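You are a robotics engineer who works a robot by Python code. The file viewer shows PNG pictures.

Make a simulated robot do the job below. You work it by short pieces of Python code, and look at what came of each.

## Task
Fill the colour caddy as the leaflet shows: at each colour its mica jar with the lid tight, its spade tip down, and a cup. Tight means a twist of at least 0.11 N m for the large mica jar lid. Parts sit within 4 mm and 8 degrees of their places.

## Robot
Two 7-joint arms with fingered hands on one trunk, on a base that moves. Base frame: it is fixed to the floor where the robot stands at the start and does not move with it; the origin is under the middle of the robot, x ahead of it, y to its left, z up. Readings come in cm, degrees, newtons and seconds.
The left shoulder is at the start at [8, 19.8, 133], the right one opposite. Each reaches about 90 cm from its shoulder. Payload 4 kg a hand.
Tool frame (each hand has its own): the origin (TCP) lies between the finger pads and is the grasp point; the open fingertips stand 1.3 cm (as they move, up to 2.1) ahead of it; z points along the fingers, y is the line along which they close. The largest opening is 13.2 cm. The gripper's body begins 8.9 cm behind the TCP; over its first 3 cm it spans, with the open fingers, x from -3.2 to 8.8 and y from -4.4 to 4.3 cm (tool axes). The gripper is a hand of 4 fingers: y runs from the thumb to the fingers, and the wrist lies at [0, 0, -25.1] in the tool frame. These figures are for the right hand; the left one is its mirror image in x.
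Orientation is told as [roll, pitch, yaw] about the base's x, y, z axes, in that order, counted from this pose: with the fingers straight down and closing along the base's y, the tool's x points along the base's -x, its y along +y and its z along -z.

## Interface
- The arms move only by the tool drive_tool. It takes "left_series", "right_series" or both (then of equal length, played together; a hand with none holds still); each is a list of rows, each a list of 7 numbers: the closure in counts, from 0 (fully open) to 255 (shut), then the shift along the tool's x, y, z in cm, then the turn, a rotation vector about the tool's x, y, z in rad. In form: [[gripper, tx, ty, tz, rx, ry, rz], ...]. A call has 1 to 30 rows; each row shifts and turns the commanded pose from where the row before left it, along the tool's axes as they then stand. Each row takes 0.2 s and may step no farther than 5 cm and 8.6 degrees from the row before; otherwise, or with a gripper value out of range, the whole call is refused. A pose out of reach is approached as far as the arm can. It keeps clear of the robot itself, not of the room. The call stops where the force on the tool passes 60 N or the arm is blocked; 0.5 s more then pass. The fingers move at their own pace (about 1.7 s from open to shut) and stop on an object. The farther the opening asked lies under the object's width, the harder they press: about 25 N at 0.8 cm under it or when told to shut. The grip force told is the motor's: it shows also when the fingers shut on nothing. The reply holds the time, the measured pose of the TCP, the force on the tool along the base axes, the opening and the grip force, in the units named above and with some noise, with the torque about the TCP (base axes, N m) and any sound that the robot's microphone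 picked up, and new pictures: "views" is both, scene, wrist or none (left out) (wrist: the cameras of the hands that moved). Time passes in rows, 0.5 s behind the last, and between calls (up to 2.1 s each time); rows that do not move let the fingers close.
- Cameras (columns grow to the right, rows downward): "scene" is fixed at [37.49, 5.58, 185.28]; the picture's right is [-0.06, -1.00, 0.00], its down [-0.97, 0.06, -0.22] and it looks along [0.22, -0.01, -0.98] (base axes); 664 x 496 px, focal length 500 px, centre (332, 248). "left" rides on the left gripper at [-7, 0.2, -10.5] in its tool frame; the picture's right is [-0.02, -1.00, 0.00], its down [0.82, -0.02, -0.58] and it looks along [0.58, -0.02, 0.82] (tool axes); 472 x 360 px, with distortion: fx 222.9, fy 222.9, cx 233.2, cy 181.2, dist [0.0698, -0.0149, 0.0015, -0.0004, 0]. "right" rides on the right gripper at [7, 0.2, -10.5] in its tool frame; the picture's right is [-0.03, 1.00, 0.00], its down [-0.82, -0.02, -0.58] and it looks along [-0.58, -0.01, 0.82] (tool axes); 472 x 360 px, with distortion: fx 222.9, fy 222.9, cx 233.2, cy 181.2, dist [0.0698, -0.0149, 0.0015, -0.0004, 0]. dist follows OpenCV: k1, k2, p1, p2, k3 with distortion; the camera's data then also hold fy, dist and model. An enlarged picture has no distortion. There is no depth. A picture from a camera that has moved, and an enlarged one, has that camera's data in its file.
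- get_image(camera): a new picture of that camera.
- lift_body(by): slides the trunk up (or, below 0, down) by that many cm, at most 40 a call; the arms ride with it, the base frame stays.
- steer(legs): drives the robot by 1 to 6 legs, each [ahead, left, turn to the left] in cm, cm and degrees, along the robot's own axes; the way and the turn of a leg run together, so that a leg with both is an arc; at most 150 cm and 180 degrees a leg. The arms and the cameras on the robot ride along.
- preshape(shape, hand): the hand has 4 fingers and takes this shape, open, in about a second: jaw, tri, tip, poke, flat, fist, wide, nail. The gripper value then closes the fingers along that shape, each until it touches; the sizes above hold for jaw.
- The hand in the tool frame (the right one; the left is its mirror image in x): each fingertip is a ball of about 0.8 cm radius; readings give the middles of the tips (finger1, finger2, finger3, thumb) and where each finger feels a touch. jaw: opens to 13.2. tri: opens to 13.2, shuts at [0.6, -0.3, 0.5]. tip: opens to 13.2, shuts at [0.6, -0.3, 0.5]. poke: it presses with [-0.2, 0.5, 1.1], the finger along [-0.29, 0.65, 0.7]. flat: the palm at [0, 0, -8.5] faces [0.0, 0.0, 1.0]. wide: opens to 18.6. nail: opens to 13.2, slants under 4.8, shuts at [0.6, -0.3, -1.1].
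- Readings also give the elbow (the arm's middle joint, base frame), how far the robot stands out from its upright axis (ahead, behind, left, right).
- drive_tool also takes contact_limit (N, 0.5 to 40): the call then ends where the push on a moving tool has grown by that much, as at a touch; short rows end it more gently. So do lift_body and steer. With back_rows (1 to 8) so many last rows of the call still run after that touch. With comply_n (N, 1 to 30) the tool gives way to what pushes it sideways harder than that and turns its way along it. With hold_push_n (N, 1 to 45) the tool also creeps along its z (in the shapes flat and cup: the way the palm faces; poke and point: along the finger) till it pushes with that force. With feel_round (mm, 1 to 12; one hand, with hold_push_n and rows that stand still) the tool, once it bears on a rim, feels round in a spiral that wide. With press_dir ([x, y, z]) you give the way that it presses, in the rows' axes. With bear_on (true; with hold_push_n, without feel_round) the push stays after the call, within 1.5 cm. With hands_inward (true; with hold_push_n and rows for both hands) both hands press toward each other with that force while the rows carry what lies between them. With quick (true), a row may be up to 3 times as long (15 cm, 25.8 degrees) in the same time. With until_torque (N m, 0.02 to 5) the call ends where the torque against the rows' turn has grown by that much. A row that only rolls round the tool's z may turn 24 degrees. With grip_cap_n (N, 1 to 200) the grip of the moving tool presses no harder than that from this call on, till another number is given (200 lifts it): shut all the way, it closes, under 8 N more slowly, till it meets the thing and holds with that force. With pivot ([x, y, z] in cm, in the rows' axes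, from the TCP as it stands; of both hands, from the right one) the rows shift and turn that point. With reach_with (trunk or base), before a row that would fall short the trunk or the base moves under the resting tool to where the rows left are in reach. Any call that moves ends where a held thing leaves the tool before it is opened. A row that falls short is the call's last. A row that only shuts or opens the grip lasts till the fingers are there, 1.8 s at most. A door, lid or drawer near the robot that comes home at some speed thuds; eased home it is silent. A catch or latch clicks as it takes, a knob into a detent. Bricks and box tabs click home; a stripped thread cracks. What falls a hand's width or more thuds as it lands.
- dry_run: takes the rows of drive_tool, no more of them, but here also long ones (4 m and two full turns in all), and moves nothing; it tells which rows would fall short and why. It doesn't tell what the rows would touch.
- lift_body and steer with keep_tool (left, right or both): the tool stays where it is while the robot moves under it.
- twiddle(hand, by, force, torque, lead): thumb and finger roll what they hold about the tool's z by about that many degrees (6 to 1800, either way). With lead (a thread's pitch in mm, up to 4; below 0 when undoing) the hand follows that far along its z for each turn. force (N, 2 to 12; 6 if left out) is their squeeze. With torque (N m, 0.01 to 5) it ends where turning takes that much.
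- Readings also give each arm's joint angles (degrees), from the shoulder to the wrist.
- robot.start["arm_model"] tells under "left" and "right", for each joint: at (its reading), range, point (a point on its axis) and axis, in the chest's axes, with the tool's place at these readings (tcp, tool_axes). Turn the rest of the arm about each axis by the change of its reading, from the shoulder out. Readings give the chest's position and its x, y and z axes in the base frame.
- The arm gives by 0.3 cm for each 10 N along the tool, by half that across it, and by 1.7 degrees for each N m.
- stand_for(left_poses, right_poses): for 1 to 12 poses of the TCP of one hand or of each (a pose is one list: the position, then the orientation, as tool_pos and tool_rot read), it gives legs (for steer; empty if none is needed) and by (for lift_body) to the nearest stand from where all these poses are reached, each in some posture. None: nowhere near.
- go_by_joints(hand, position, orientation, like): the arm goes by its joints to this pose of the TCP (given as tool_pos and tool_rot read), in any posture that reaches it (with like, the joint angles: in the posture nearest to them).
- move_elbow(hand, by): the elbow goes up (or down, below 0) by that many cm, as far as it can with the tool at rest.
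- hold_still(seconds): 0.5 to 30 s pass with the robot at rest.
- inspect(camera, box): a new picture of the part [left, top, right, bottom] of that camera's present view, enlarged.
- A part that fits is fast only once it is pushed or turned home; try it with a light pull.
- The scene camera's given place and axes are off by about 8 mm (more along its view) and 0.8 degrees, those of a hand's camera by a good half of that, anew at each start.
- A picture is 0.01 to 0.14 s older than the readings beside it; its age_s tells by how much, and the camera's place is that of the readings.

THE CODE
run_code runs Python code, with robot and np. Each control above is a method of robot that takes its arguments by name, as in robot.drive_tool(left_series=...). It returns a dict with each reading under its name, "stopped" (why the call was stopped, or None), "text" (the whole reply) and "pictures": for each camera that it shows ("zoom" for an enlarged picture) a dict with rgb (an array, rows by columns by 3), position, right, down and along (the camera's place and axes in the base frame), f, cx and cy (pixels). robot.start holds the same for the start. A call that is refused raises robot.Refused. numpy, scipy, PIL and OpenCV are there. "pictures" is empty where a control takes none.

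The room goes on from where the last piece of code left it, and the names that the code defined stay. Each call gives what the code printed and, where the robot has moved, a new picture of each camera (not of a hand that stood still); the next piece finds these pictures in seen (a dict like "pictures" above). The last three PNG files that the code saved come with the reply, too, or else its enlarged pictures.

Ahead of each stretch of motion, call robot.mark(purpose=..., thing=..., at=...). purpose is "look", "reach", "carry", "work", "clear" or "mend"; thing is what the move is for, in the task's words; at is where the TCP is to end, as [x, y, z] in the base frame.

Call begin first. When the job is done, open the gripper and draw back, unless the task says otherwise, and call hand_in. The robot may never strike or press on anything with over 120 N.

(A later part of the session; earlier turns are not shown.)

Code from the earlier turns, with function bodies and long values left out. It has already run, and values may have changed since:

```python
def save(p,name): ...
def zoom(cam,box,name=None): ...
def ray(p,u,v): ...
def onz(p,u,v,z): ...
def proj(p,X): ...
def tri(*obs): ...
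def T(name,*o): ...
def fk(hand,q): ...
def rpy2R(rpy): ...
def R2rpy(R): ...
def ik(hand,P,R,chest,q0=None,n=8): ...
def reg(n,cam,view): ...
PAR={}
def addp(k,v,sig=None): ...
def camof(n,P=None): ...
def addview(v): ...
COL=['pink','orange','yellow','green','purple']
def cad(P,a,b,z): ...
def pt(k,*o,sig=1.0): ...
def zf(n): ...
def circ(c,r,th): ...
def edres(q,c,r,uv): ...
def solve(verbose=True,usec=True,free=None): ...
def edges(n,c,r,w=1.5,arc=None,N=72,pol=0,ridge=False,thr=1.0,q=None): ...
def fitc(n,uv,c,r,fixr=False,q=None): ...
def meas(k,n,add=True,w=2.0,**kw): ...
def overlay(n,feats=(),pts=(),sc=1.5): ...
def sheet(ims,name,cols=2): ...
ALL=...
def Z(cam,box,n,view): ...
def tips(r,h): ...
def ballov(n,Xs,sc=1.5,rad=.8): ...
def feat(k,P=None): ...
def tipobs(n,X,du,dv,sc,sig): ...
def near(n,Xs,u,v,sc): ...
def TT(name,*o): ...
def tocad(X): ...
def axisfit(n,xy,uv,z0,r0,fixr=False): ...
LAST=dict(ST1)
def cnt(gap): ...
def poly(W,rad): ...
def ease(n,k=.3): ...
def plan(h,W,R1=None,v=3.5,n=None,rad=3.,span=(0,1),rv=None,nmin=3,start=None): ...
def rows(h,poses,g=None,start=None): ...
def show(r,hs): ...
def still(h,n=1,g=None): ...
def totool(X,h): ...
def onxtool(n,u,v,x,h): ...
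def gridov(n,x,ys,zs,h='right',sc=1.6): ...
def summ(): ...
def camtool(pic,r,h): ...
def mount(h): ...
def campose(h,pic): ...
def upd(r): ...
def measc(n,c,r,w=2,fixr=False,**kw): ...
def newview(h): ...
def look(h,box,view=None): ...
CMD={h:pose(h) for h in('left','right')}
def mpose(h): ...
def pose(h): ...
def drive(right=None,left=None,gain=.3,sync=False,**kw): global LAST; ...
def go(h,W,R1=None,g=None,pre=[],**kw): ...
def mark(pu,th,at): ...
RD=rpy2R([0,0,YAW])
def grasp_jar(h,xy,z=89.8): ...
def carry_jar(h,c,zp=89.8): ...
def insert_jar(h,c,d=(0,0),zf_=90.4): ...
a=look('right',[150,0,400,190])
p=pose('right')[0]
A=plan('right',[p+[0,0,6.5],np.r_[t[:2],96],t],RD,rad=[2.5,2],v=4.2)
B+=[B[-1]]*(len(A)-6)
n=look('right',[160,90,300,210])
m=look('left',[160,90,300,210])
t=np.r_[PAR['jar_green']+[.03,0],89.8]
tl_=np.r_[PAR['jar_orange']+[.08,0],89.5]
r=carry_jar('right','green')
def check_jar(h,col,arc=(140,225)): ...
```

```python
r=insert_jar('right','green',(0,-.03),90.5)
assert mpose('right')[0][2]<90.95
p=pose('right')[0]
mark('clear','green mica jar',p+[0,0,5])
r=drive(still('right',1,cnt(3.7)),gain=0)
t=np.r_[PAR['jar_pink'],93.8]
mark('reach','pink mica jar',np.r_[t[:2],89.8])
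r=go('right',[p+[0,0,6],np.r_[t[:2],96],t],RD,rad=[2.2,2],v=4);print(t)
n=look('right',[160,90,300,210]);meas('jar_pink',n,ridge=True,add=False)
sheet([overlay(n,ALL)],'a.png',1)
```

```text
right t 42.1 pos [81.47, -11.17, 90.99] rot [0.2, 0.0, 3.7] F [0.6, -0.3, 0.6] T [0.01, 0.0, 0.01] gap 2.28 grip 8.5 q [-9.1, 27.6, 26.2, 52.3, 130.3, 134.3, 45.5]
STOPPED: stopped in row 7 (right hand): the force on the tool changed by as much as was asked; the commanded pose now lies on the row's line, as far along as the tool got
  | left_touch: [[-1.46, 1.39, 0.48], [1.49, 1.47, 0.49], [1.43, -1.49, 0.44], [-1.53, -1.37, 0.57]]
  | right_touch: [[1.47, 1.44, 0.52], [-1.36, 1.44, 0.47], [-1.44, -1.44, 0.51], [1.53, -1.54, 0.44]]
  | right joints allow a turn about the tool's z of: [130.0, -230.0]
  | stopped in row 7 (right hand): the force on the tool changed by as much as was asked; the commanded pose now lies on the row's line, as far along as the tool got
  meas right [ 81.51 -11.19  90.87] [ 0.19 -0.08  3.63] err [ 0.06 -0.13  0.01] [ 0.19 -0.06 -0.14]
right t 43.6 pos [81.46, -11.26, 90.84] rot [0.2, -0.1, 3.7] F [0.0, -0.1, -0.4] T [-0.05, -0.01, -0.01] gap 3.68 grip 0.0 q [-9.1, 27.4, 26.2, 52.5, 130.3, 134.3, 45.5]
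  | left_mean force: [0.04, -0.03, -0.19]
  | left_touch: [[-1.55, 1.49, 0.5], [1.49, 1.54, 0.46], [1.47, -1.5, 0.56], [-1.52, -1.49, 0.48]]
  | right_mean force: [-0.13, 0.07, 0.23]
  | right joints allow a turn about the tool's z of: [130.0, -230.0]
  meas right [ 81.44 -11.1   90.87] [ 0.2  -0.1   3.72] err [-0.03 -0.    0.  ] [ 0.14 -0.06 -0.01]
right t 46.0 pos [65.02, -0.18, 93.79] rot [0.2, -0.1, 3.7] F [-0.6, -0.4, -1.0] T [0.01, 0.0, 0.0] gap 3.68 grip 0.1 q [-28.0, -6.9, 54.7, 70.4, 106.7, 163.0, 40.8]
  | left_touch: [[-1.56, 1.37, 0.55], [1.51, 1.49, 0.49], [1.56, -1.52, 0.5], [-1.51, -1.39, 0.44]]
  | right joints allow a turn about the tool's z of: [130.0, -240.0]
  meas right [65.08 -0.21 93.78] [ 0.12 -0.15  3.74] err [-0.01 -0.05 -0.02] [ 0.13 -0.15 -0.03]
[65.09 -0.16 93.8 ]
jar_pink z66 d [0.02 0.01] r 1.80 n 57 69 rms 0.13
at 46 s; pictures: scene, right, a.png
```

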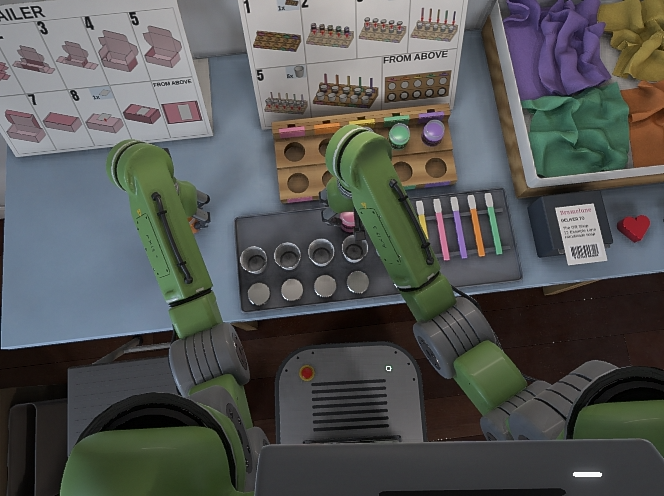

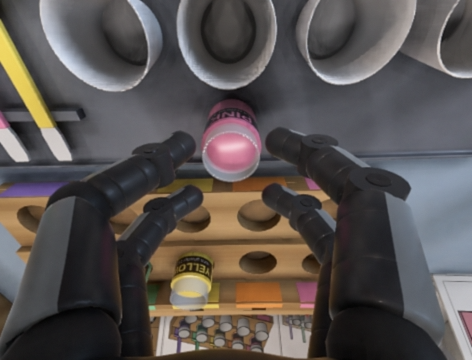

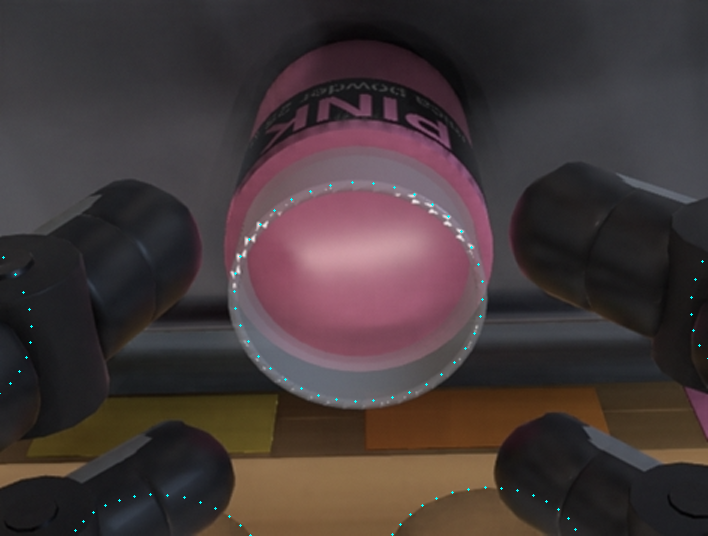

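```python
hb=feat('hb_pink')[0]
print(robot.dry_run(right_series=rows('right',plan('right',[np.r_[hb[:2],97],np.r_[hb[:2],90.4]],RD,v=3.2)))['text'])
r=grasp_jar('right',PAR['jar_pink'])
assert 2.1<r['right_finger_gap']<2.7
p=pose('right')[0];t=np.r_[hb[:2],93.8]
mark('carry','pink mica jar',np.r_[hb[:2],90.6])
r=go('right',[np.r_[p[:2],96.5],np.r_[t[:2],96.2],t],RD,v=2.9,rad=[3,2.3]);print(t)
check_jar('right','pink')
```

```text
every row is in reach
right fingertips at the last pose, as now bent (base frame): [[78.0, 13.1, 89.9], [81.6, 13.2, 90.0], [81.9, 8.0, 90.0], [78.4, 7.8, 90.0]]
right t 48.0 pos [65.15, -0.41, 89.98] rot [0.1, 0.0, 3.7] F [-0.2, 0.4, -0.7] T [0.01, -0.02, 0.03] gap 3.68 grip 0.1 q [-27.8, -3.6, 43.0, 74.8, 117.2, 151.3, 51.1]
  | left_touch: [[-1.51, 1.35, 0.46], [1.52, 1.45, 0.58], [1.53, -1.43, 0.52], [-1.41, -1.38, 0.43]]
  | right joints allow a turn about the tool's z of: [130.0, -240.0]
  meas right [65.21 -0.23 89.9 ] [0.   0.11 3.79] err [ 0.12 -0.07  0.1 ] [-0.01  0.11  0.01]
right t 49.4 pos [65.12, -0.42, 89.95] rot [0.1, 0.2, 3.6] F [0.1, 0.4, -1.3] T [0.01, -0.02, -0.03] gap 2.48 grip 7.3 q [-27.8, -3.7, 43.0, 74.8, 117.2, 151.3, 51.1]
  | left_mean force: [0.22, -0.13, 0.14]
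  | left_touch: [[-1.48, 1.4, 0.58], [1.48, 1.55, 0.53], [1.49, -1.5, 0.51], [-1.52, -1.43, 0.49]]
  | right_mean force: [-0.16, -0.12, 0.44]
  | right_touch: [[1.52, 1.5, 0.53], [-1.32, 1.57, 0.48], [-1.35, -1.48, 0.48], [1.59, -1.43, 0.51]]
  | right joints allow a turn about the tool's z of: [130.0, -240.0]
  meas right [65.17 -0.25 89.87] [0.01 0.13 3.78] err [ 0.05 -0.06  0.04] [0.  0.1 0. ]
right t 52.2 pos [80.19, 10.59, 93.86] rot [0.0, 0.2, 3.6] F [-0.1, 0.1, -0.1] T [-0.03, -0.01, -0.01] gap 2.36 grip 10.5 q [-30.4, 51.2, 6.8, 42.7, 136.0, 125.4, 72.5]
  | left_touch: [[-1.51, 1.44, 0.45], [1.46, 1.47, 0.49], [1.55, -1.44, 0.47], [-1.53, -1.39, 0.42]]
  | right_touch: [[1.65, 1.44, 0.49], [-1.42, 1.34, 0.31], [-1.4, -1.38, 0.41], [1.65, -1.5, 0.46]]
  | right joints allow a turn about the tool's z of: [100.0, -250.0]
  meas right [80.09 10.63 93.75] [ 0.09 -0.01  3.62] err [ 0.06  0.12 -0.05] [ 0.09 -0.01 -0.15]
[80.03 10.51 93.8 ]
hb_pink z67 d [-0.    0.04] r 2.18 n 16 17 rms 0.11
  measc z67 [79.83 10.7  95.47] r 1.78 n 43 52
rim in tool [ 0.26  0.09 -1.72]
  measc z67 [80.01 10.71 89.45] r 2.02 n 17 17
base in tool [0.08 0.08 4.3 ] hole - base [ 0.02 -0.15]
at 52 s; pictures: scene, right, a.png
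```

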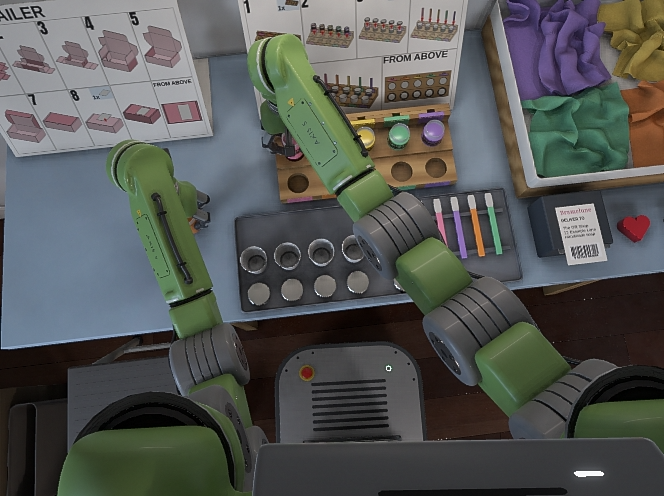

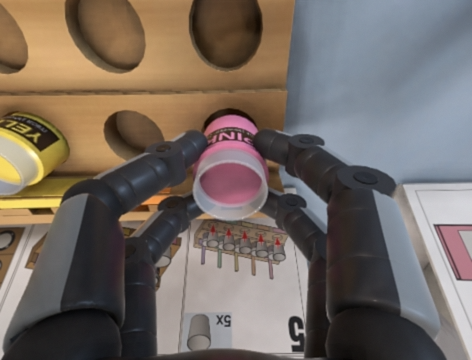

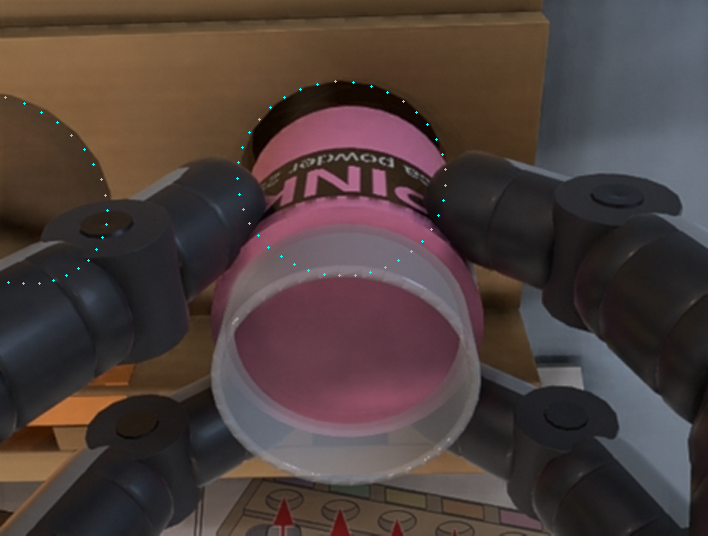

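```python
r=insert_jar('right','pink',(.04,-.08),90.5)
assert mpose('right')[0][2]<91.0
p=pose('right')[0]
mark('clear','pink mica jar',p+[0,0,5])
r=drive(still('right',1,cnt(3.7)),gain=0)
p=pose('right')[0];t=np.r_[PAR['lid_4'],90.0];hb=feat('hb_orange')[0];pl=pose('left')[0];tl_=np.r_[hb[:2],93.8]
A=plan('right',[p+[0,0,6],np.r_[t[:2]+[3,2.2],95.2],t+[0,0,2],t],RD,rad=[2.2,2,1],n=18)
B=plan('left',[np.r_[pl[:2],99],np.r_[tl_[:2],98.5],tl_],RD,rad=[3,2.5],n=18)
print(robot.dry_run(right_series=rows('right',A,cnt(4.0)),left_series=rows('left',B))['text'])
print(np.array([np.r_[a[0],b[0],np.linalg.norm(a[0]-b[0])] for a,b in zip(A,B)]))
```

```text
right t 54.5 pos [80.04, 10.32, 90.93] rot [0.1, 0.2, 3.6] F [0.4, 0.2, 1.3] T [-0.02, 0.02, 0.0] gap 2.47 grip 10.3 q [-30.1, 51.6, 3.4, 41.4, 139.9, 118.7, 76.1]
STOPPED: stopped in row 7 (right hand): the force on the tool changed by as much as was asked; the commanded pose now lies on the row's line, as far along as the tool got
  | left_touch: [[-1.47, 1.29, 0.47], [1.47, 1.47, 0.53], [1.47, -1.54, 0.46], [-1.46, -1.44, 0.53]]
  | right_touch: [[1.59, 1.49, 0.48], [-1.48, 1.37, 0.37], [-1.34, -1.37, 0.37], [1.61, -1.46, 0.44]]
  | right joints allow a turn about the tool's z of: [90.0, -250.0]
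  | stopped in row 7 (right hand): the force on the tool changed by as much as was asked; the commanded pose now lies on the row's line, as far along as the tool got
  meas right [80.1  10.3  90.81] [0.09 0.07 3.76] err [ 0.03 -0.13 -0.  ] [ 0.08  0.07 -0.01]
right t 56.0 pos [80.0, 10.29, 90.88] rot [0.1, 0.2, 3.6] F [-0.8, 0.4, 0.0] T [-0.03, 0.0, 0.03] gap 3.75 grip 0.1 q [-30.1, 51.4, 3.5, 41.6, 139.9, 118.8, 76.1]
  | left_mean force: [0.11, -0.11, -0.05]
  | left_touch: [[-1.44, 1.43, 0.42], [1.54, 1.52, 0.49], [1.52, -1.48, 0.52], [-1.49, -1.41, 0.52]]
  | right_mean force: [0.46, -0.15, 0.67]
  | right joints allow a turn about the tool's z of: [90.0, -250.0]
  meas right [80.06 10.27 90.77] [0.09 0.03 3.76] err [-0.01 -0.12 -0.04] [ 0.06  0.01 -0.01]
every row is in reach
left fingertips at the last pose, as now bent (base frame): [[82.1, 5.2, 93.3], [78.5, 5.1, 93.3], [78.8, 1.3, 93.3], [82.5, 1.7, 93.3]]
right fingertips at the last pose, as now bent (base frame): [[50.4, -7.9, 89.6], [53.9, -7.6, 89.6], [54.3, -12.9, 89.6], [50.7, -13.1, 89.6]]
[[ 80.08  10.39  91.25  66.59  32.28  89.97  25.74]
 [ 80.08  10.39  92.53  66.59  32.28  91.29  25.74]
 [ 80.08  10.39  94.54  66.59  32.28  93.38  25.74]
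 [ 79.13   9.68  96.59  66.59  32.28  96.05  25.85]
 [ 76.8    7.93  96.6   67.15  31.12  98.62  25.2 ]
 [ 74.39   6.11  96.44  68.48  28.34  98.93  23.13]
 [ 71.97   4.3   96.28  69.84  25.51  98.88  21.48]
 [ 69.56   2.49  96.12  71.2   22.69  98.83  20.45]
 [ 67.14   0.67  95.97  72.56  19.86  98.79  20.14]
 [ 64.73  -1.14  95.81  73.92  17.03  98.74  20.57]
 [ 62.31  -2.96  95.65  75.28  14.2   98.69  21.72]
 [ 59.9   -4.77  95.49  76.63  11.38  98.64  23.47]
 [ 57.49  -6.59  95.33  77.99   8.55  98.59  25.7 ]
 [ 55.22  -8.28  94.73  79.31   5.82  98.54  28.17]
 [ 53.56  -9.5   93.2   80.33   3.69  97.59  30.17]
 [ 52.52 -10.27  91.7   80.5    3.33  95.58  31.36]
 [ 52.43 -10.33  90.44  80.5    3.33  94.25  31.45]
 [ 52.43 -10.33  90.    80.5    3.33  93.8   31.45]]
at 56 s; pictures: scene, right
```

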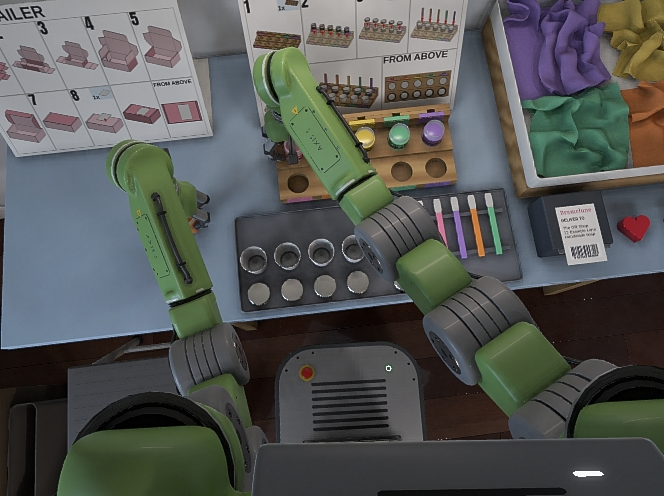

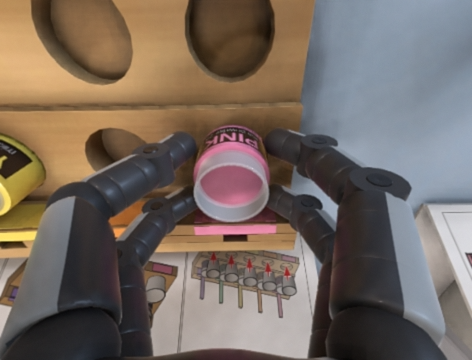

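```python
mark('carry','orange mica jar (left hand); the right hand reaches for a lid',np.r_[hb[:2],90.6])
A2=A+[A[-1]]*2;B2=[pose('left')]*2+B
r=drive(rows('right',A2,[cnt(3.7)]*4+[cnt(4.1)]*16),rows('left',B2));print(t,tl_)
n=look('right',[150,70,310,210]);meas('lid_4',n,pol=-1,add=False)
m=look('left',[170,85,295,235]);p,R=mpose('left')
c,_=measc(m,p+R@[0,0,-1.65],1.8,ridge=True);print('rim in tool',(c-p)@R)
m2=look('left',[0,60,472,300])
for k in ['hf_yellow','hf_pink','hf_purple']:
    print(k,proj(camof(m2),feat(k)[0]))
sheet([overlay(n,ALL),overlay(m,ALL+[(p+R@[0,0,4.5],2.02)]),overlay(m2,ALL)],'a.png')
```

```text
right t 61.3 pos [52.37, -10.23, 90.14] rot [0.1, 0.1, 3.6] F [-0.4, -0.3, -0.7] T [0.02, 0.02, 0.0] gap 4.1 grip 0.1 q [-21.6, -39.9, 53.8, 101.6, 114.0, 155.0, 41.7]
left t 61.3 pos [80.39, 2.92, 93.79] rot [0.3, 0.2, 3.6] F [0.1, -0.7, -0.5] T [0.03, -0.04, 0.0] gap 2.11 grip 10.0 q [-17.7, 24.0, 54.5, 19.2, 41.2, -120.8, 152.7]
  | left_touch: [[-1.45, 1.42, 0.45], [1.5, 1.53, 0.5], [1.54, -1.56, 0.51], [-1.39, -1.45, 0.52]]
  | left joints allow a turn about the tool's z of: [340.0, -20.0]
  | right joints allow a turn about the tool's z of: [130.0, -230.0]
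  meas right [ 52.41 -10.23  90.04] [ 0.18 -0.02  3.68] err [-0.02  0.1   0.04] [ 0.19 -0.01 -0.1 ]
  meas left [80.36  2.83 93.85] [0.11 0.11 3.67] err [-0.14 -0.5   0.05] [ 0.11  0.12 -0.11]
[ 52.43 -10.33  90.  ] [80.5   3.33 93.8 ]
lid_4 z68 d [0.   0.11] r 2.21 n 46 63 rms 0.13
  measc z69 [80.35  3.02 95.5 ] r 1.81 n 56 69
rim in tool [ 0.    0.19 -1.65]
hf_yellow [[304.83 190.66]]
hf_pink [[144.73 187.51]]
hf_purple [[463.07 193.77]]
at 61 s; pictures: scene, right, left, a.png
```

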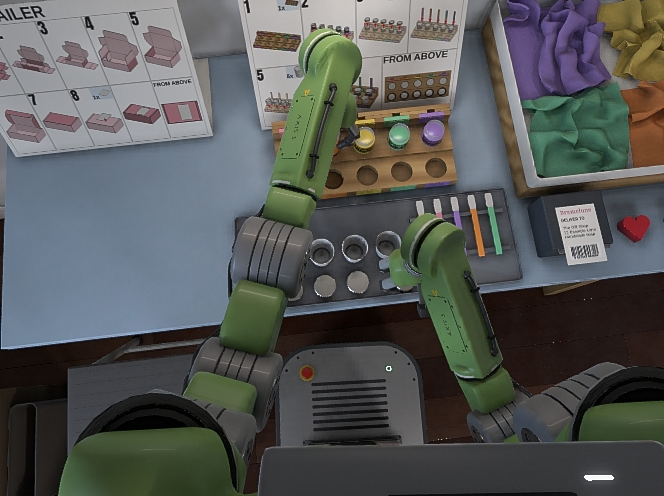

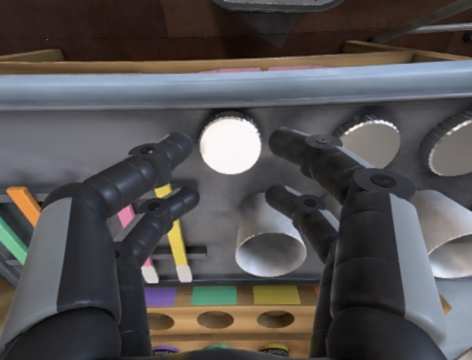

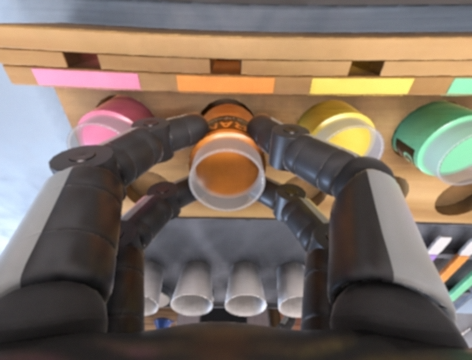

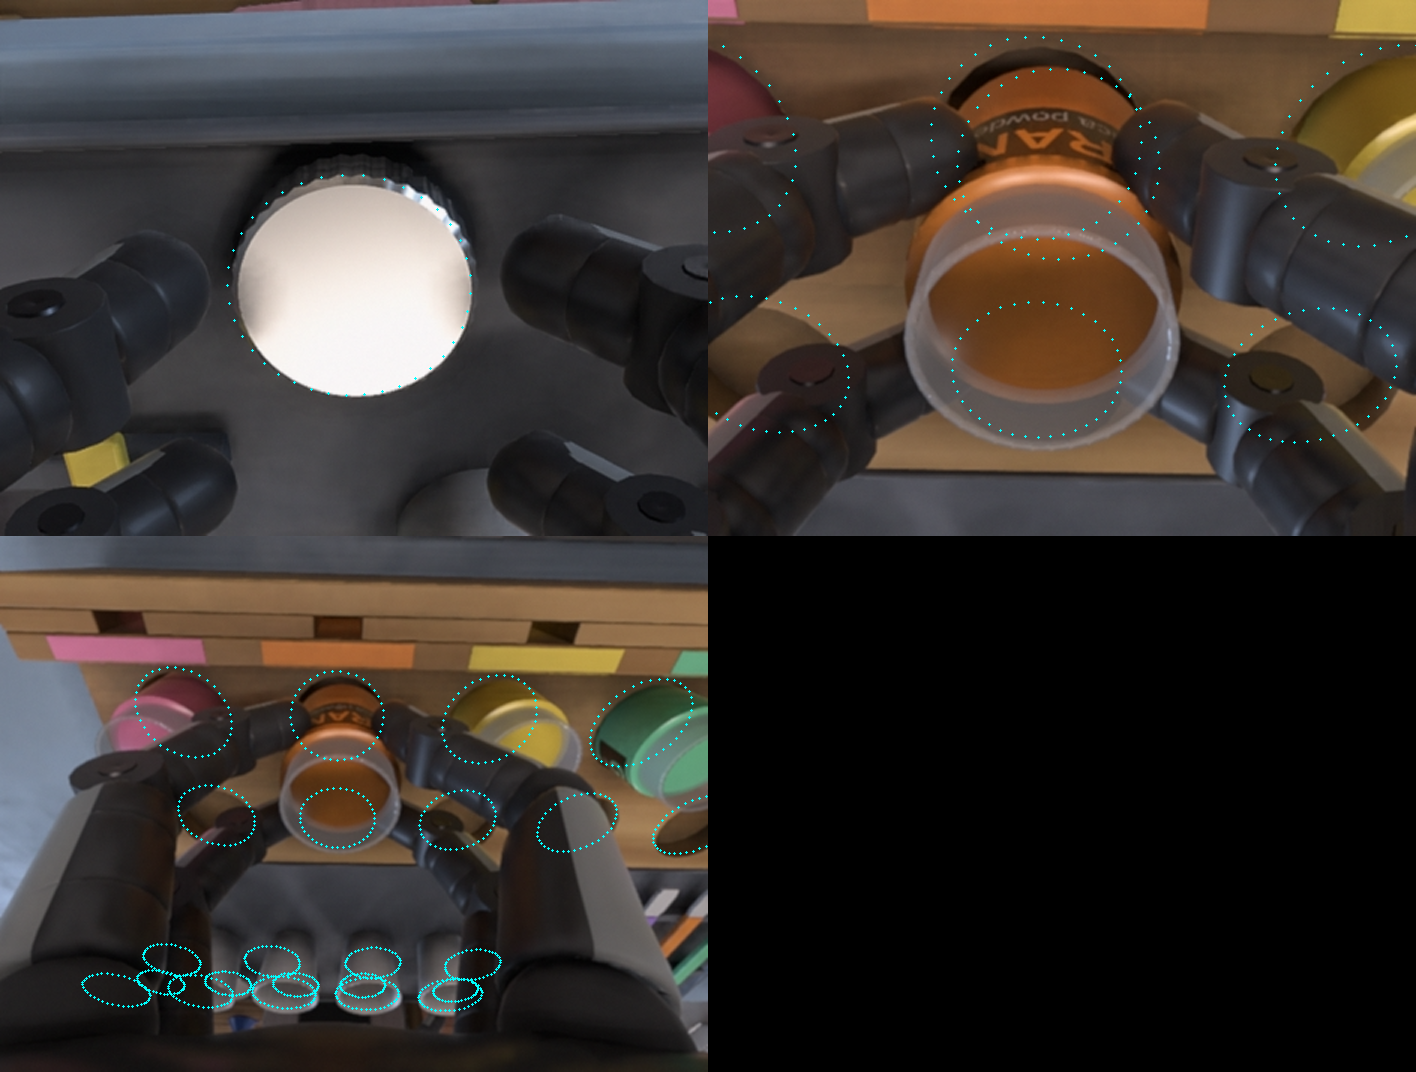

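```python
def settle(s=.5):
    global LAST
    r=robot.hold_still(seconds=s);LAST=r;upd(r)
    for h in('right','left'): print(h,r[h+'_tool_pos'],mpose(h)[0],R2rpy(mpose(h)[1]),'cmd',pose(h)[0],'F',r.get(h+'_mean force'),'T',r[h+'_ft_torque'])
    return r
r=settle()
vL=newview('left');addview(vL)
m=look('left',[170,85,295,235],vL);p,R=mpose('left')
hc,_=meas('hb_orange',m,pol=1,arc=(-35,45),add=False,w=4)
c,_=measc(m,p+R@[0,0,-1.65],1.8,ridge=True);print('rim in tool',(c-p)@R)
c,_=measc(m,p+R@[0,0,4.4],2.02,pol=-1,arc=(-35,45),fixr=True,w=3);print('base in tool',(c-p)@R,'hole-base',hc-c)
SL1=look('left',[165,35,290,110],vL);SL2=look('left',[20,30,145,105],vL);SL3=look('left',[300,35,425,110],vL)
sheet([overlay(m,ALL),overlay(SL1),overlay(SL2),overlay(SL3)],'a.png')
```

```text
right [52.35, -10.24, 90.13] [ 52.39 -10.25  90.05] [ 0.21 -0.01  3.69] cmd [ 52.42 -10.3   90.01] F [0.25, 0.17, 0.14] T [0.01, -0.02, -0.02]
left [80.38, 2.92, 93.79] [80.35  2.83 93.85] [0.12 0.11 3.67] cmd [80.46  3.18 93.82] F [-0.08, -0.06, -0.62] T [0.0, 0.03, 0.01]
hb_orange z71 d [-0.2  -0.13] r 2.18 n 16 16 rms 0.12
  measc z71 [80.34  3.02 95.5 ] r 1.81 n 57 69
rim in tool [ 0.    0.19 -1.65]
  measc z71 [80.4   3.07 89.45] r 2.02 n 15 16
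base in tool [-0.08  0.22  4.4 ] hole-base [-0.1   0.13 -0.96]
at 62 s; pictures: scene, a.png
```

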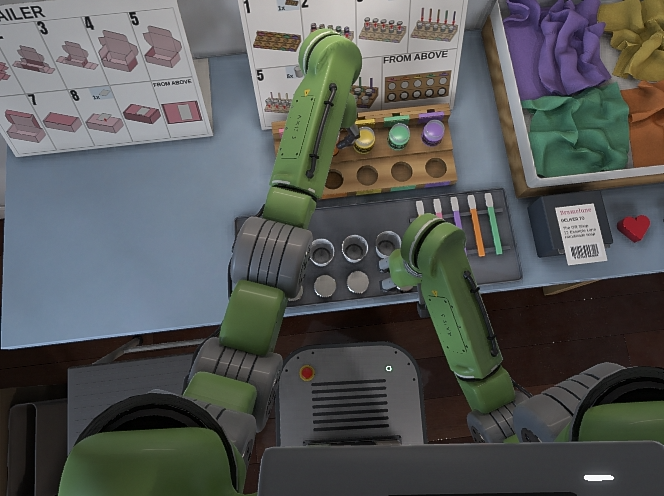

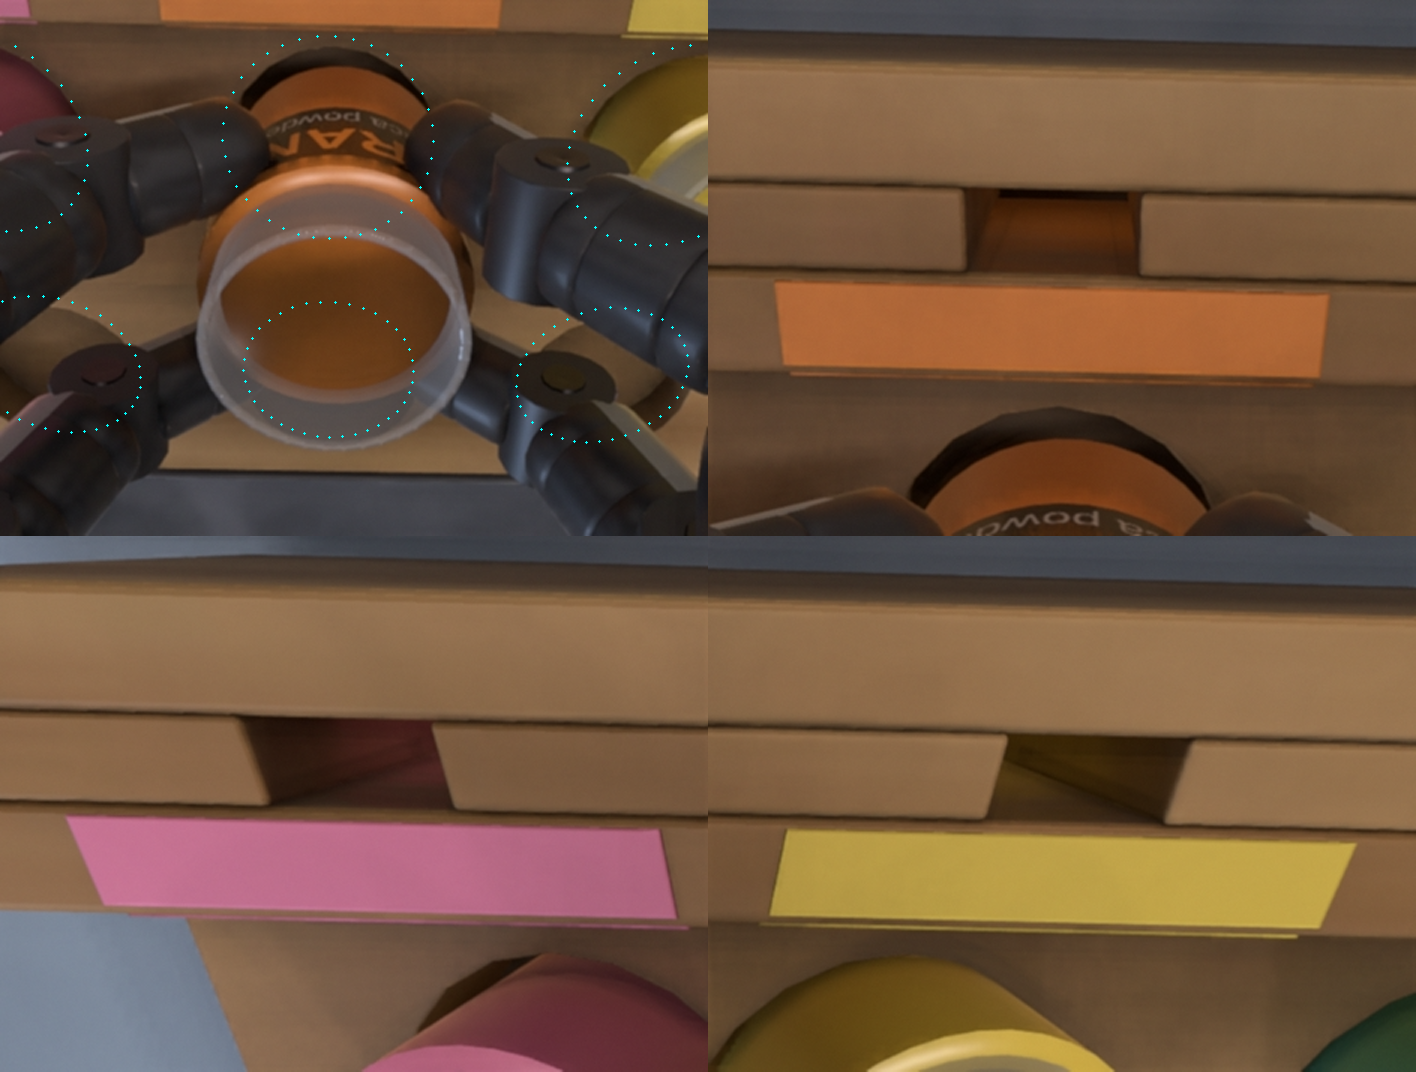

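```python
p=pose('left')[0]
r=go('left',[p+[-.08,0,-.55]],RD,n=2,gain=0)
m=look('left',[170,85,295,235]);p,R=mpose('left')
hc,_=measc(m,feat('hb_orange')[0]+[-.2,-.1,0],2.18,pol=1,arc=(-35,45),fixr=True,w=1.5)
c,_=measc(m,p+R@[-.08,.22,4.4],2.02,pol=-1,arc=(-35,45),fixr=True,w=1.5);print('base in tool',(c-p)@R,'hole-base',hc-c)
s=look('scene',[330,120,470,210])
for k in ['hf_yellow','hf_green','hf_purple']: meas(k,s,pol=1,add=False)
sheet([overlay(m,[(hc,2.18),(c,2.02)]),overlay(s,ALL,sc=1.1)],'a.png')
```

```text
left t 63.4 pos [80.45, 3.26, 93.24] rot [0.3, 0.1, 3.7] F [-0.8, -0.2, -0.5] T [0.04, 0.03, -0.01] gap 2.11 grip 9.8 q [-17.5, 23.6, 54.0, 19.5, 40.7, -120.0, 152.1]
  | left_touch: [[-1.48, 1.46, 0.52], [1.54, 1.48, 0.47], [1.53, -1.52, 0.46], [-1.52, -1.44, 0.53]]
  | left joints allow a turn about the tool's z of: [340.0, -20.0]
  meas left [80.52  3.29 93.14] [0.14 0.1  3.71] err [ 0.14  0.11 -0.12] [ 0.13  0.11 -0.06]
  measc z75 [80.67  3.63 88.49] r 2.18 n 2 2
  measc z75 [80.57  3.54 88.74] r 2.02 n 12 16
base in tool [-0.07  0.23  4.4 ] hole-base [ 0.1   0.09 -0.25]
hf_yellow z76 d [0. 0.] r 2.24 n 72 72 rms 0.04
hf_green z76 d [-0. -0.] r 2.23 n 72 72 rms 0.05
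hf_purple z76 d [-0.   -0.01] r 2.23 n 72 72 rms 0.04
at 63 s; pictures: scene, left, a.png
```

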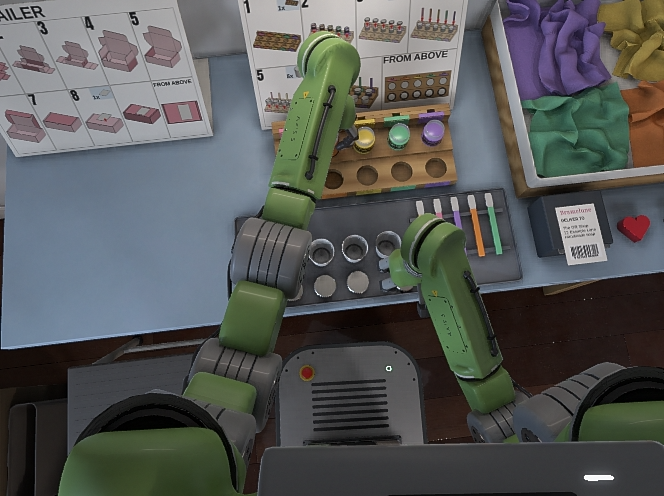

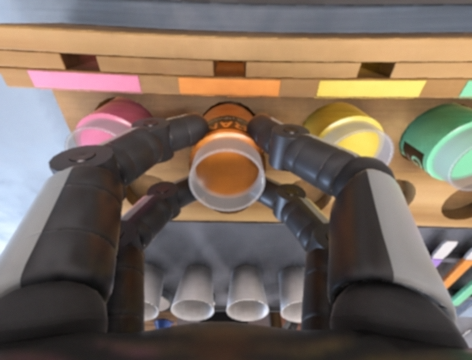

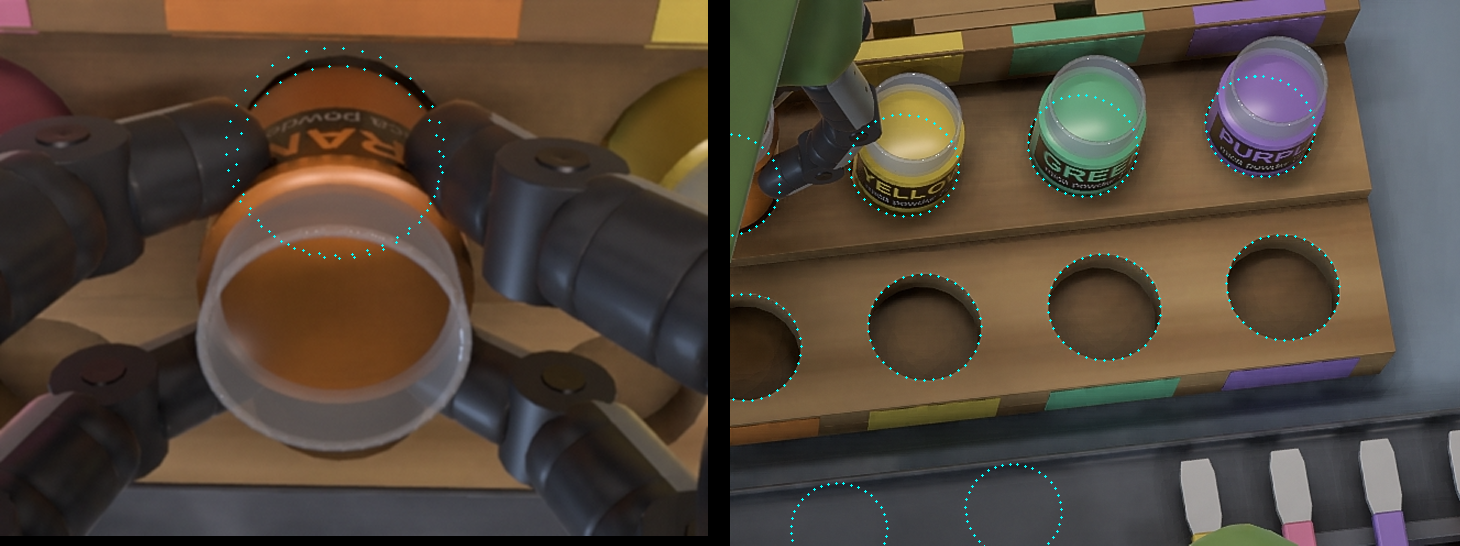

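```python
p=pose('left')[0]
r=go('left',[p+[0,-.08,-.15],np.r_[p[:2]+[0,-.08],90.4]],RD,n=6,rad=.1,contact_limit=3)
```

```text
left t 65.4 pos [80.6, 3.07, 90.9] rot [0.3, 0.1, 3.7] F [-1.2, -0.2, 0.4] T [0.02, -0.01, 0.0] gap 2.11 grip 10.0 q [-17.6, 24.0, 50.6, 19.9, 38.5, -116.0, 150.0]
STOPPED: stopped in row 6 (left hand): the force on the tool changed by as much as was asked; the commanded pose now lies on the row's line, as far along as the tool got
  | left_touch: [[-1.5, 1.37, 0.57], [1.54, 1.58, 0.49], [1.5, -1.56, 0.52], [-1.49, -1.38, 0.52]]
  | left joints allow a turn about the tool's z of: [330.0, -20.0]
  | stopped in row 6 (left hand): the force on the tool changed by as much as was asked; the commanded pose now lies on the row's line, as far along as the tool got
  meas left [80.35  3.06 90.85] [0.08 0.12 3.68] err [-0.03 -0.04  0.  ] [ 0.07  0.13 -0.1 ]
at 65 s; pictures: scene, left
```

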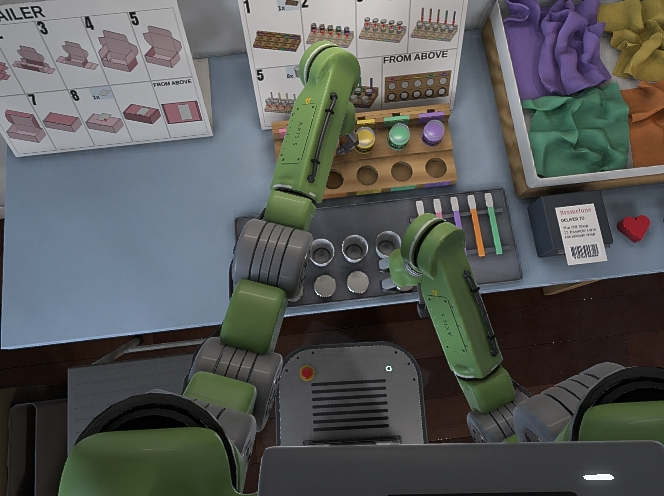

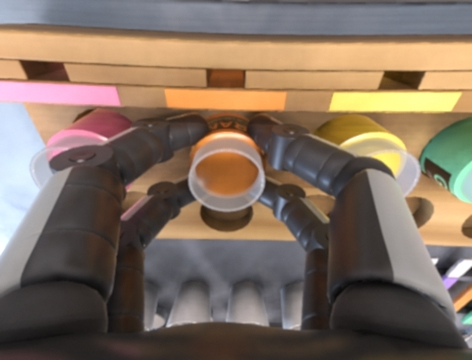

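```python
vL2=newview('left');addview(vL2)
SL4=look('left',[170,40,280,120],vL2)
def cadpt(n,u,v,z): return tocad(onz(camof(n),u,v,z))
for u,v in [(258/1.5,188/1.5),(433/1.5,193/1.5),(258/1.5,270/1.5),(433/1.5,275/1.5)]: print(cadpt(SL1,u,v,91.38))
for z in (86,87,88): print(z,cadpt(SL1,292/1.5,197/1.5,z),cadpt(SL1,420/1.5,200/1.5,z))
p=pose('left')[0]
mark('clear','orange mica jar',[50,42,100])
r=drive(left=still('left',1,cnt(3.7)),gain=0)
t=np.r_[PAR['lid_4']+[0,.06],87.2]
B=plan('left',[p+[0,0,7],[50,42,100]],RD,v=4.6,rad=3)
A=plan('right',[t],RD,n=6);A=[pose('right')]*(len(B)-6)+A
r=drive(rows('right',A),rows('left',B))
mark('reach','lid',np.r_[t[:2],86.55])
sheet([overlay(SL4)],'a.png',1)
```

```text
[ 4.68  7.86 91.38]
[ 4.68  6.27 91.38]
[ 4.    7.89 91.38]
[ 3.99  6.24 91.38]
86 [ 3.93  7.92 86.  ] [ 3.94  6.27 86.  ]
87 [ 4.06  7.85 87.  ] [ 4.06  6.29 87.  ]
88 [ 4.19  7.78 88.  ] [ 4.19  6.31 88.  ]
left t 66.5 pos [80.57, 3.08, 90.92] rot [0.3, 0.0, 3.6] F [0.3, 0.1, 0.2] T [0.02, -0.04, 0.01] gap 3.73 grip 0.0 q [-17.6, 24.0, 50.6, 19.9, 38.5, -116.0, 150.0]
  | left_mean force: [-0.15, 0.35, 0.26]
  | right_mean force: [-0.08, -0.22, 0.08]
  | left joints allow a turn about the tool's z of: [330.0, -20.0]
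  meas left [80.33  3.06 90.86] [0.1  0.11 3.67] err [-0.04 -0.03  0.01] [ 0.07  0.08 -0.08]
right t 69.3 pos [52.4, -10.28, 89.88] rot [0.1, 0.2, 3.7] F [-0.5, -0.2, -0.6] T [-0.03, 0.01, -0.03] gap 4.1 grip 0.1 q [-21.5, -40.6, 55.3, 100.5, 114.6, 154.4, 42.2]
left t 69.3 pos [59.77, 29.88, 99.59] rot [0.2, -0.1, 3.6] F [0.3, 0.6, 0.4] T [0.0, 0.0, 0.01] gap 3.73 grip 0.0 q [17.8, -42.0, 95.1, 64.7, 72.8, -162.4, 148.7]
  | left hand out of reach, approached as far as the arm can: row 11 (row 11: the arm would meet the robot's body; short by 1.1 cm and 0.0 degrees)
  | left joints allow a turn about the tool's z of: [320.0, 0.0]
  | right joints allow a turn about the tool's z of: [130.0, -230.0]
  meas right [ 52.36 -10.15  89.83] [ 0.15 -0.    3.73] err [-0.07  0.12  2.63] [ 0.15  0.01 -0.05]
  meas left [59.86 29.83 99.51] [ 0.02 -0.01  3.65] err [  9.86 -12.17  -0.49] [ 0.02 -0.01 -0.12]
at 69 s; pictures: scene, left, a.png
```

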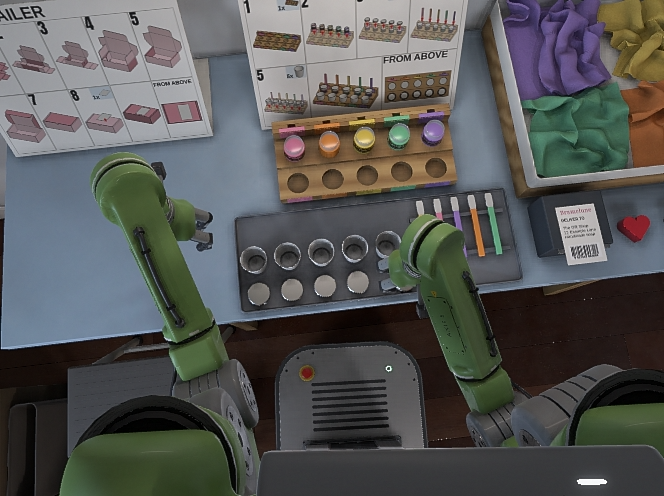

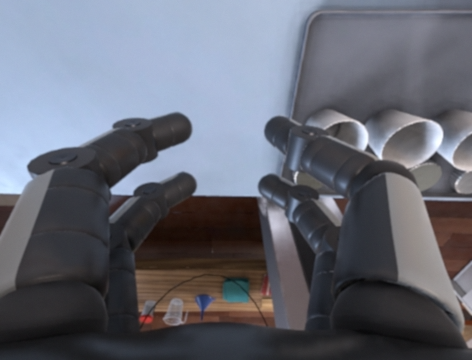

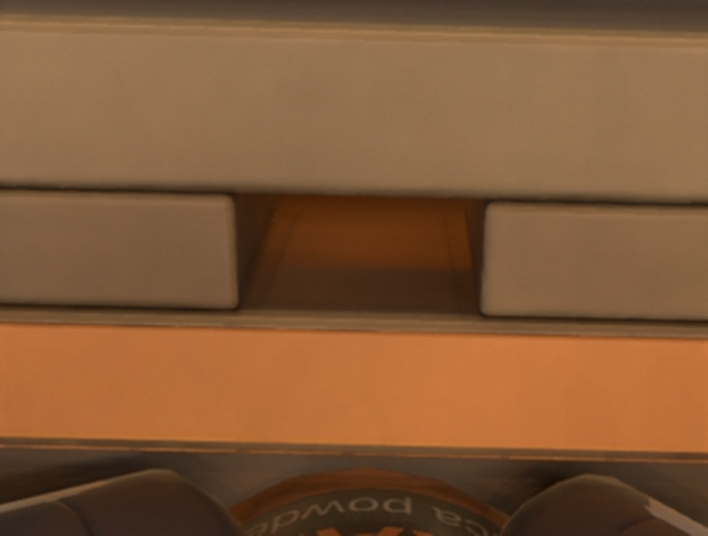

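```python
CMD['left']=mpose('left');CMD['right']=(np.array([52.41,-10.26,89.85]),RD.copy())
_drive=drive
def drive(right=None,left=None,**kw):
    a={k+'_series':v for k,v in(('right',right),('left',left)) if v is not None}
    if not any(k in kw for k in('quick',)):
        d=robot.dry_run(**a)['text']
        if 'every row is in reach' not in d: raise RuntimeError(d)
    r=_drive(right,left,**kw)
    if 'out of reach' in r['text']:
        for h in('right','left'): CMD[h]=mpose(h)
        raise RuntimeError('fell short')
    return r
sa=look('scene',[270,120,380,202]);sb=look('scene',[350,105,460,187])
JT={}
for c,n in zip(COL,[sa,sa,sa,sb,sb]):
    h=feat('hb_'+c)[0];cc,_=measc(n,np.r_[h[:2],92.33],1.8,ridge=True,w=1.2);JT[c]=cc;print(c,(cc-h)[:2])
sheet([overlay(n,[(JT[c],1.8) for c in COL],sc=1.1) for n in(sa,sb)],'a.png')
t=np.array([52.41,-10.26,86.3])
mark('reach','lid',np.r_[t[:2],86.55])
r=go('right',[t],RD,n=6,contact_limit=2.5)
```

```text
measc z78 [80.01 10.46 92.33] r 1.76 n 29 41
pink [-0.02 -0.05]
  measc z78 [80.53  3.27 92.33] r 1.78 n 36 40
orange [ 0.03 -0.06]
  measc z78 [80.54 -3.83 92.33] r 1.91 n 42 48
yellow [-0.43  0.02]
  measc z79 [ 81.52 -11.08  92.33] r 1.78 n 35 37
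green [ 0.07 -0.05]
  measc z79 [ 81.95 -18.18  92.33] r 1.78 n 38 41
purple [0.03 0.04]
right t 71.4 pos [52.37, -10.22, 86.75] rot [0.1, 0.2, 3.6] F [-1.0, -0.1, -0.4] T [0.01, -0.02, 0.01] gap 4.17 grip 0.0 q [-21.5, -37.3, 47.0, 101.5, 122.6, 144.6, 50.2]
STOPPED: stopped in row 6 (right hand): the force on the tool changed by as much as was asked; the commanded pose now lies on the row's line, as far along as the tool got
  | right joints allow a turn about the tool's z of: [130.0, -240.0]
  | stopped in row 6 (right hand): the force on the tool changed by as much as was asked; the commanded pose now lies on the row's line, as far along as the tool got
  meas right [ 52.41 -10.24  86.77] [0.11 0.17 3.71] err [-0.    0.02 -0.  ] [ 0.1   0.17 -0.07]
at 71 s; pictures: scene, right, a.png
```

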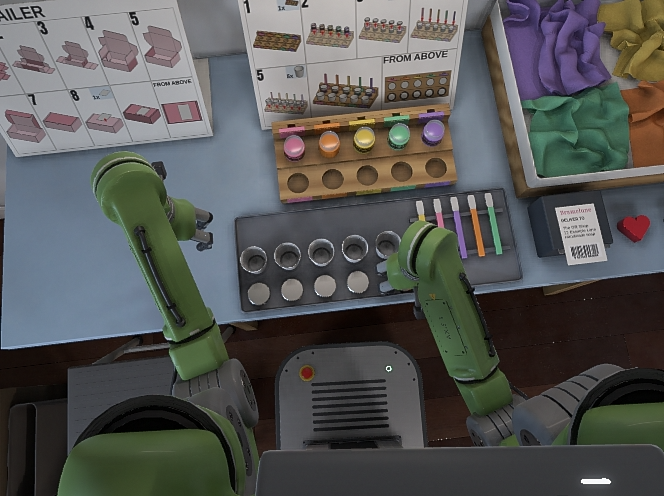

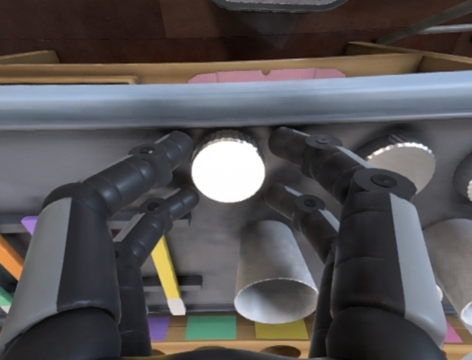

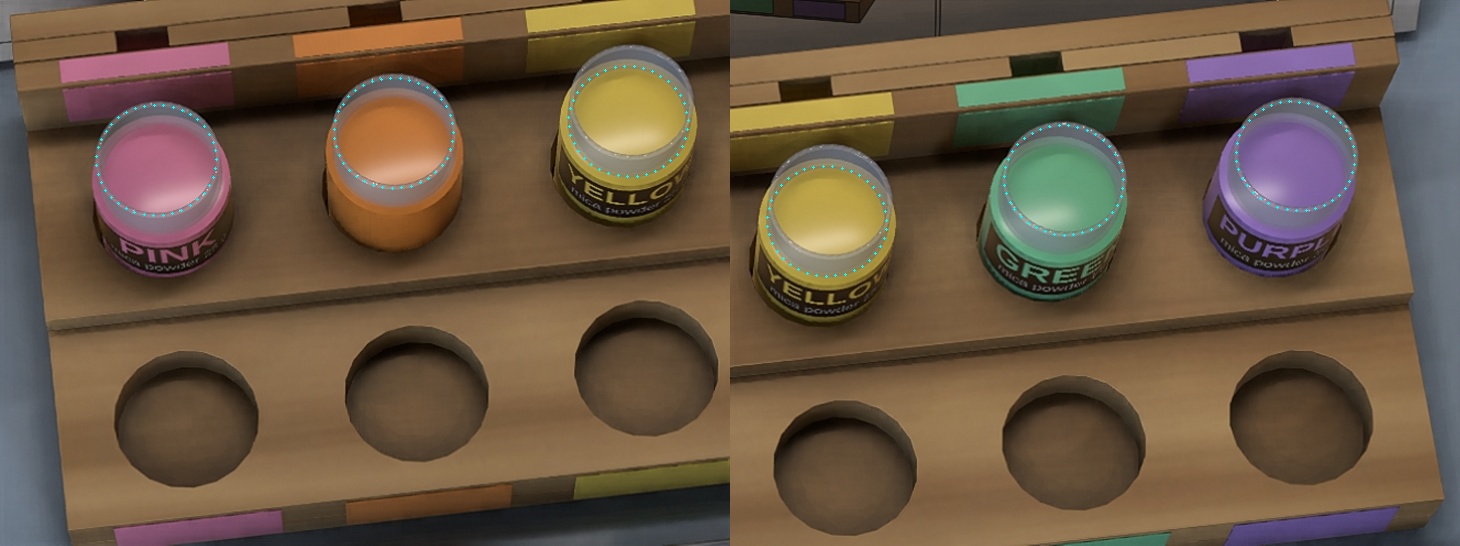

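```python
n=look('right',[150,105,310,225]);p,R=mpose('right');print(LAST['right_fingertips'])
for z in (86.3,86.45,86.6): c,rr=measc(n,np.r_[PAR['lid_4'],z],2.14,pol=-1,w=3)
s=look('scene',[370,240,450,300])
c=np.r_[PAR['lid_4']+[0,.06]]
sheet([overlay(n,[(np.r_[c,85.25],2.22),(np.r_[c,86.45],2.14)],sc=2),overlay(s,sc=1.2)],'a.png')
```

```text
[[1.87, 2.79, 0.5], [-1.79, 2.83, 0.48], [-1.87, -2.89, 0.55], [1.9, -2.81, 0.58]]
  measc z80 [ 52.52 -10.33  86.3 ] r 2.12 n 68 68
  measc z80 [ 52.42 -10.33  86.45] r 2.09 n 68 68
  measc z80 [ 52.32 -10.33  86.6 ] r 2.06 n 68 68
at 71 s; pictures: a.png
```

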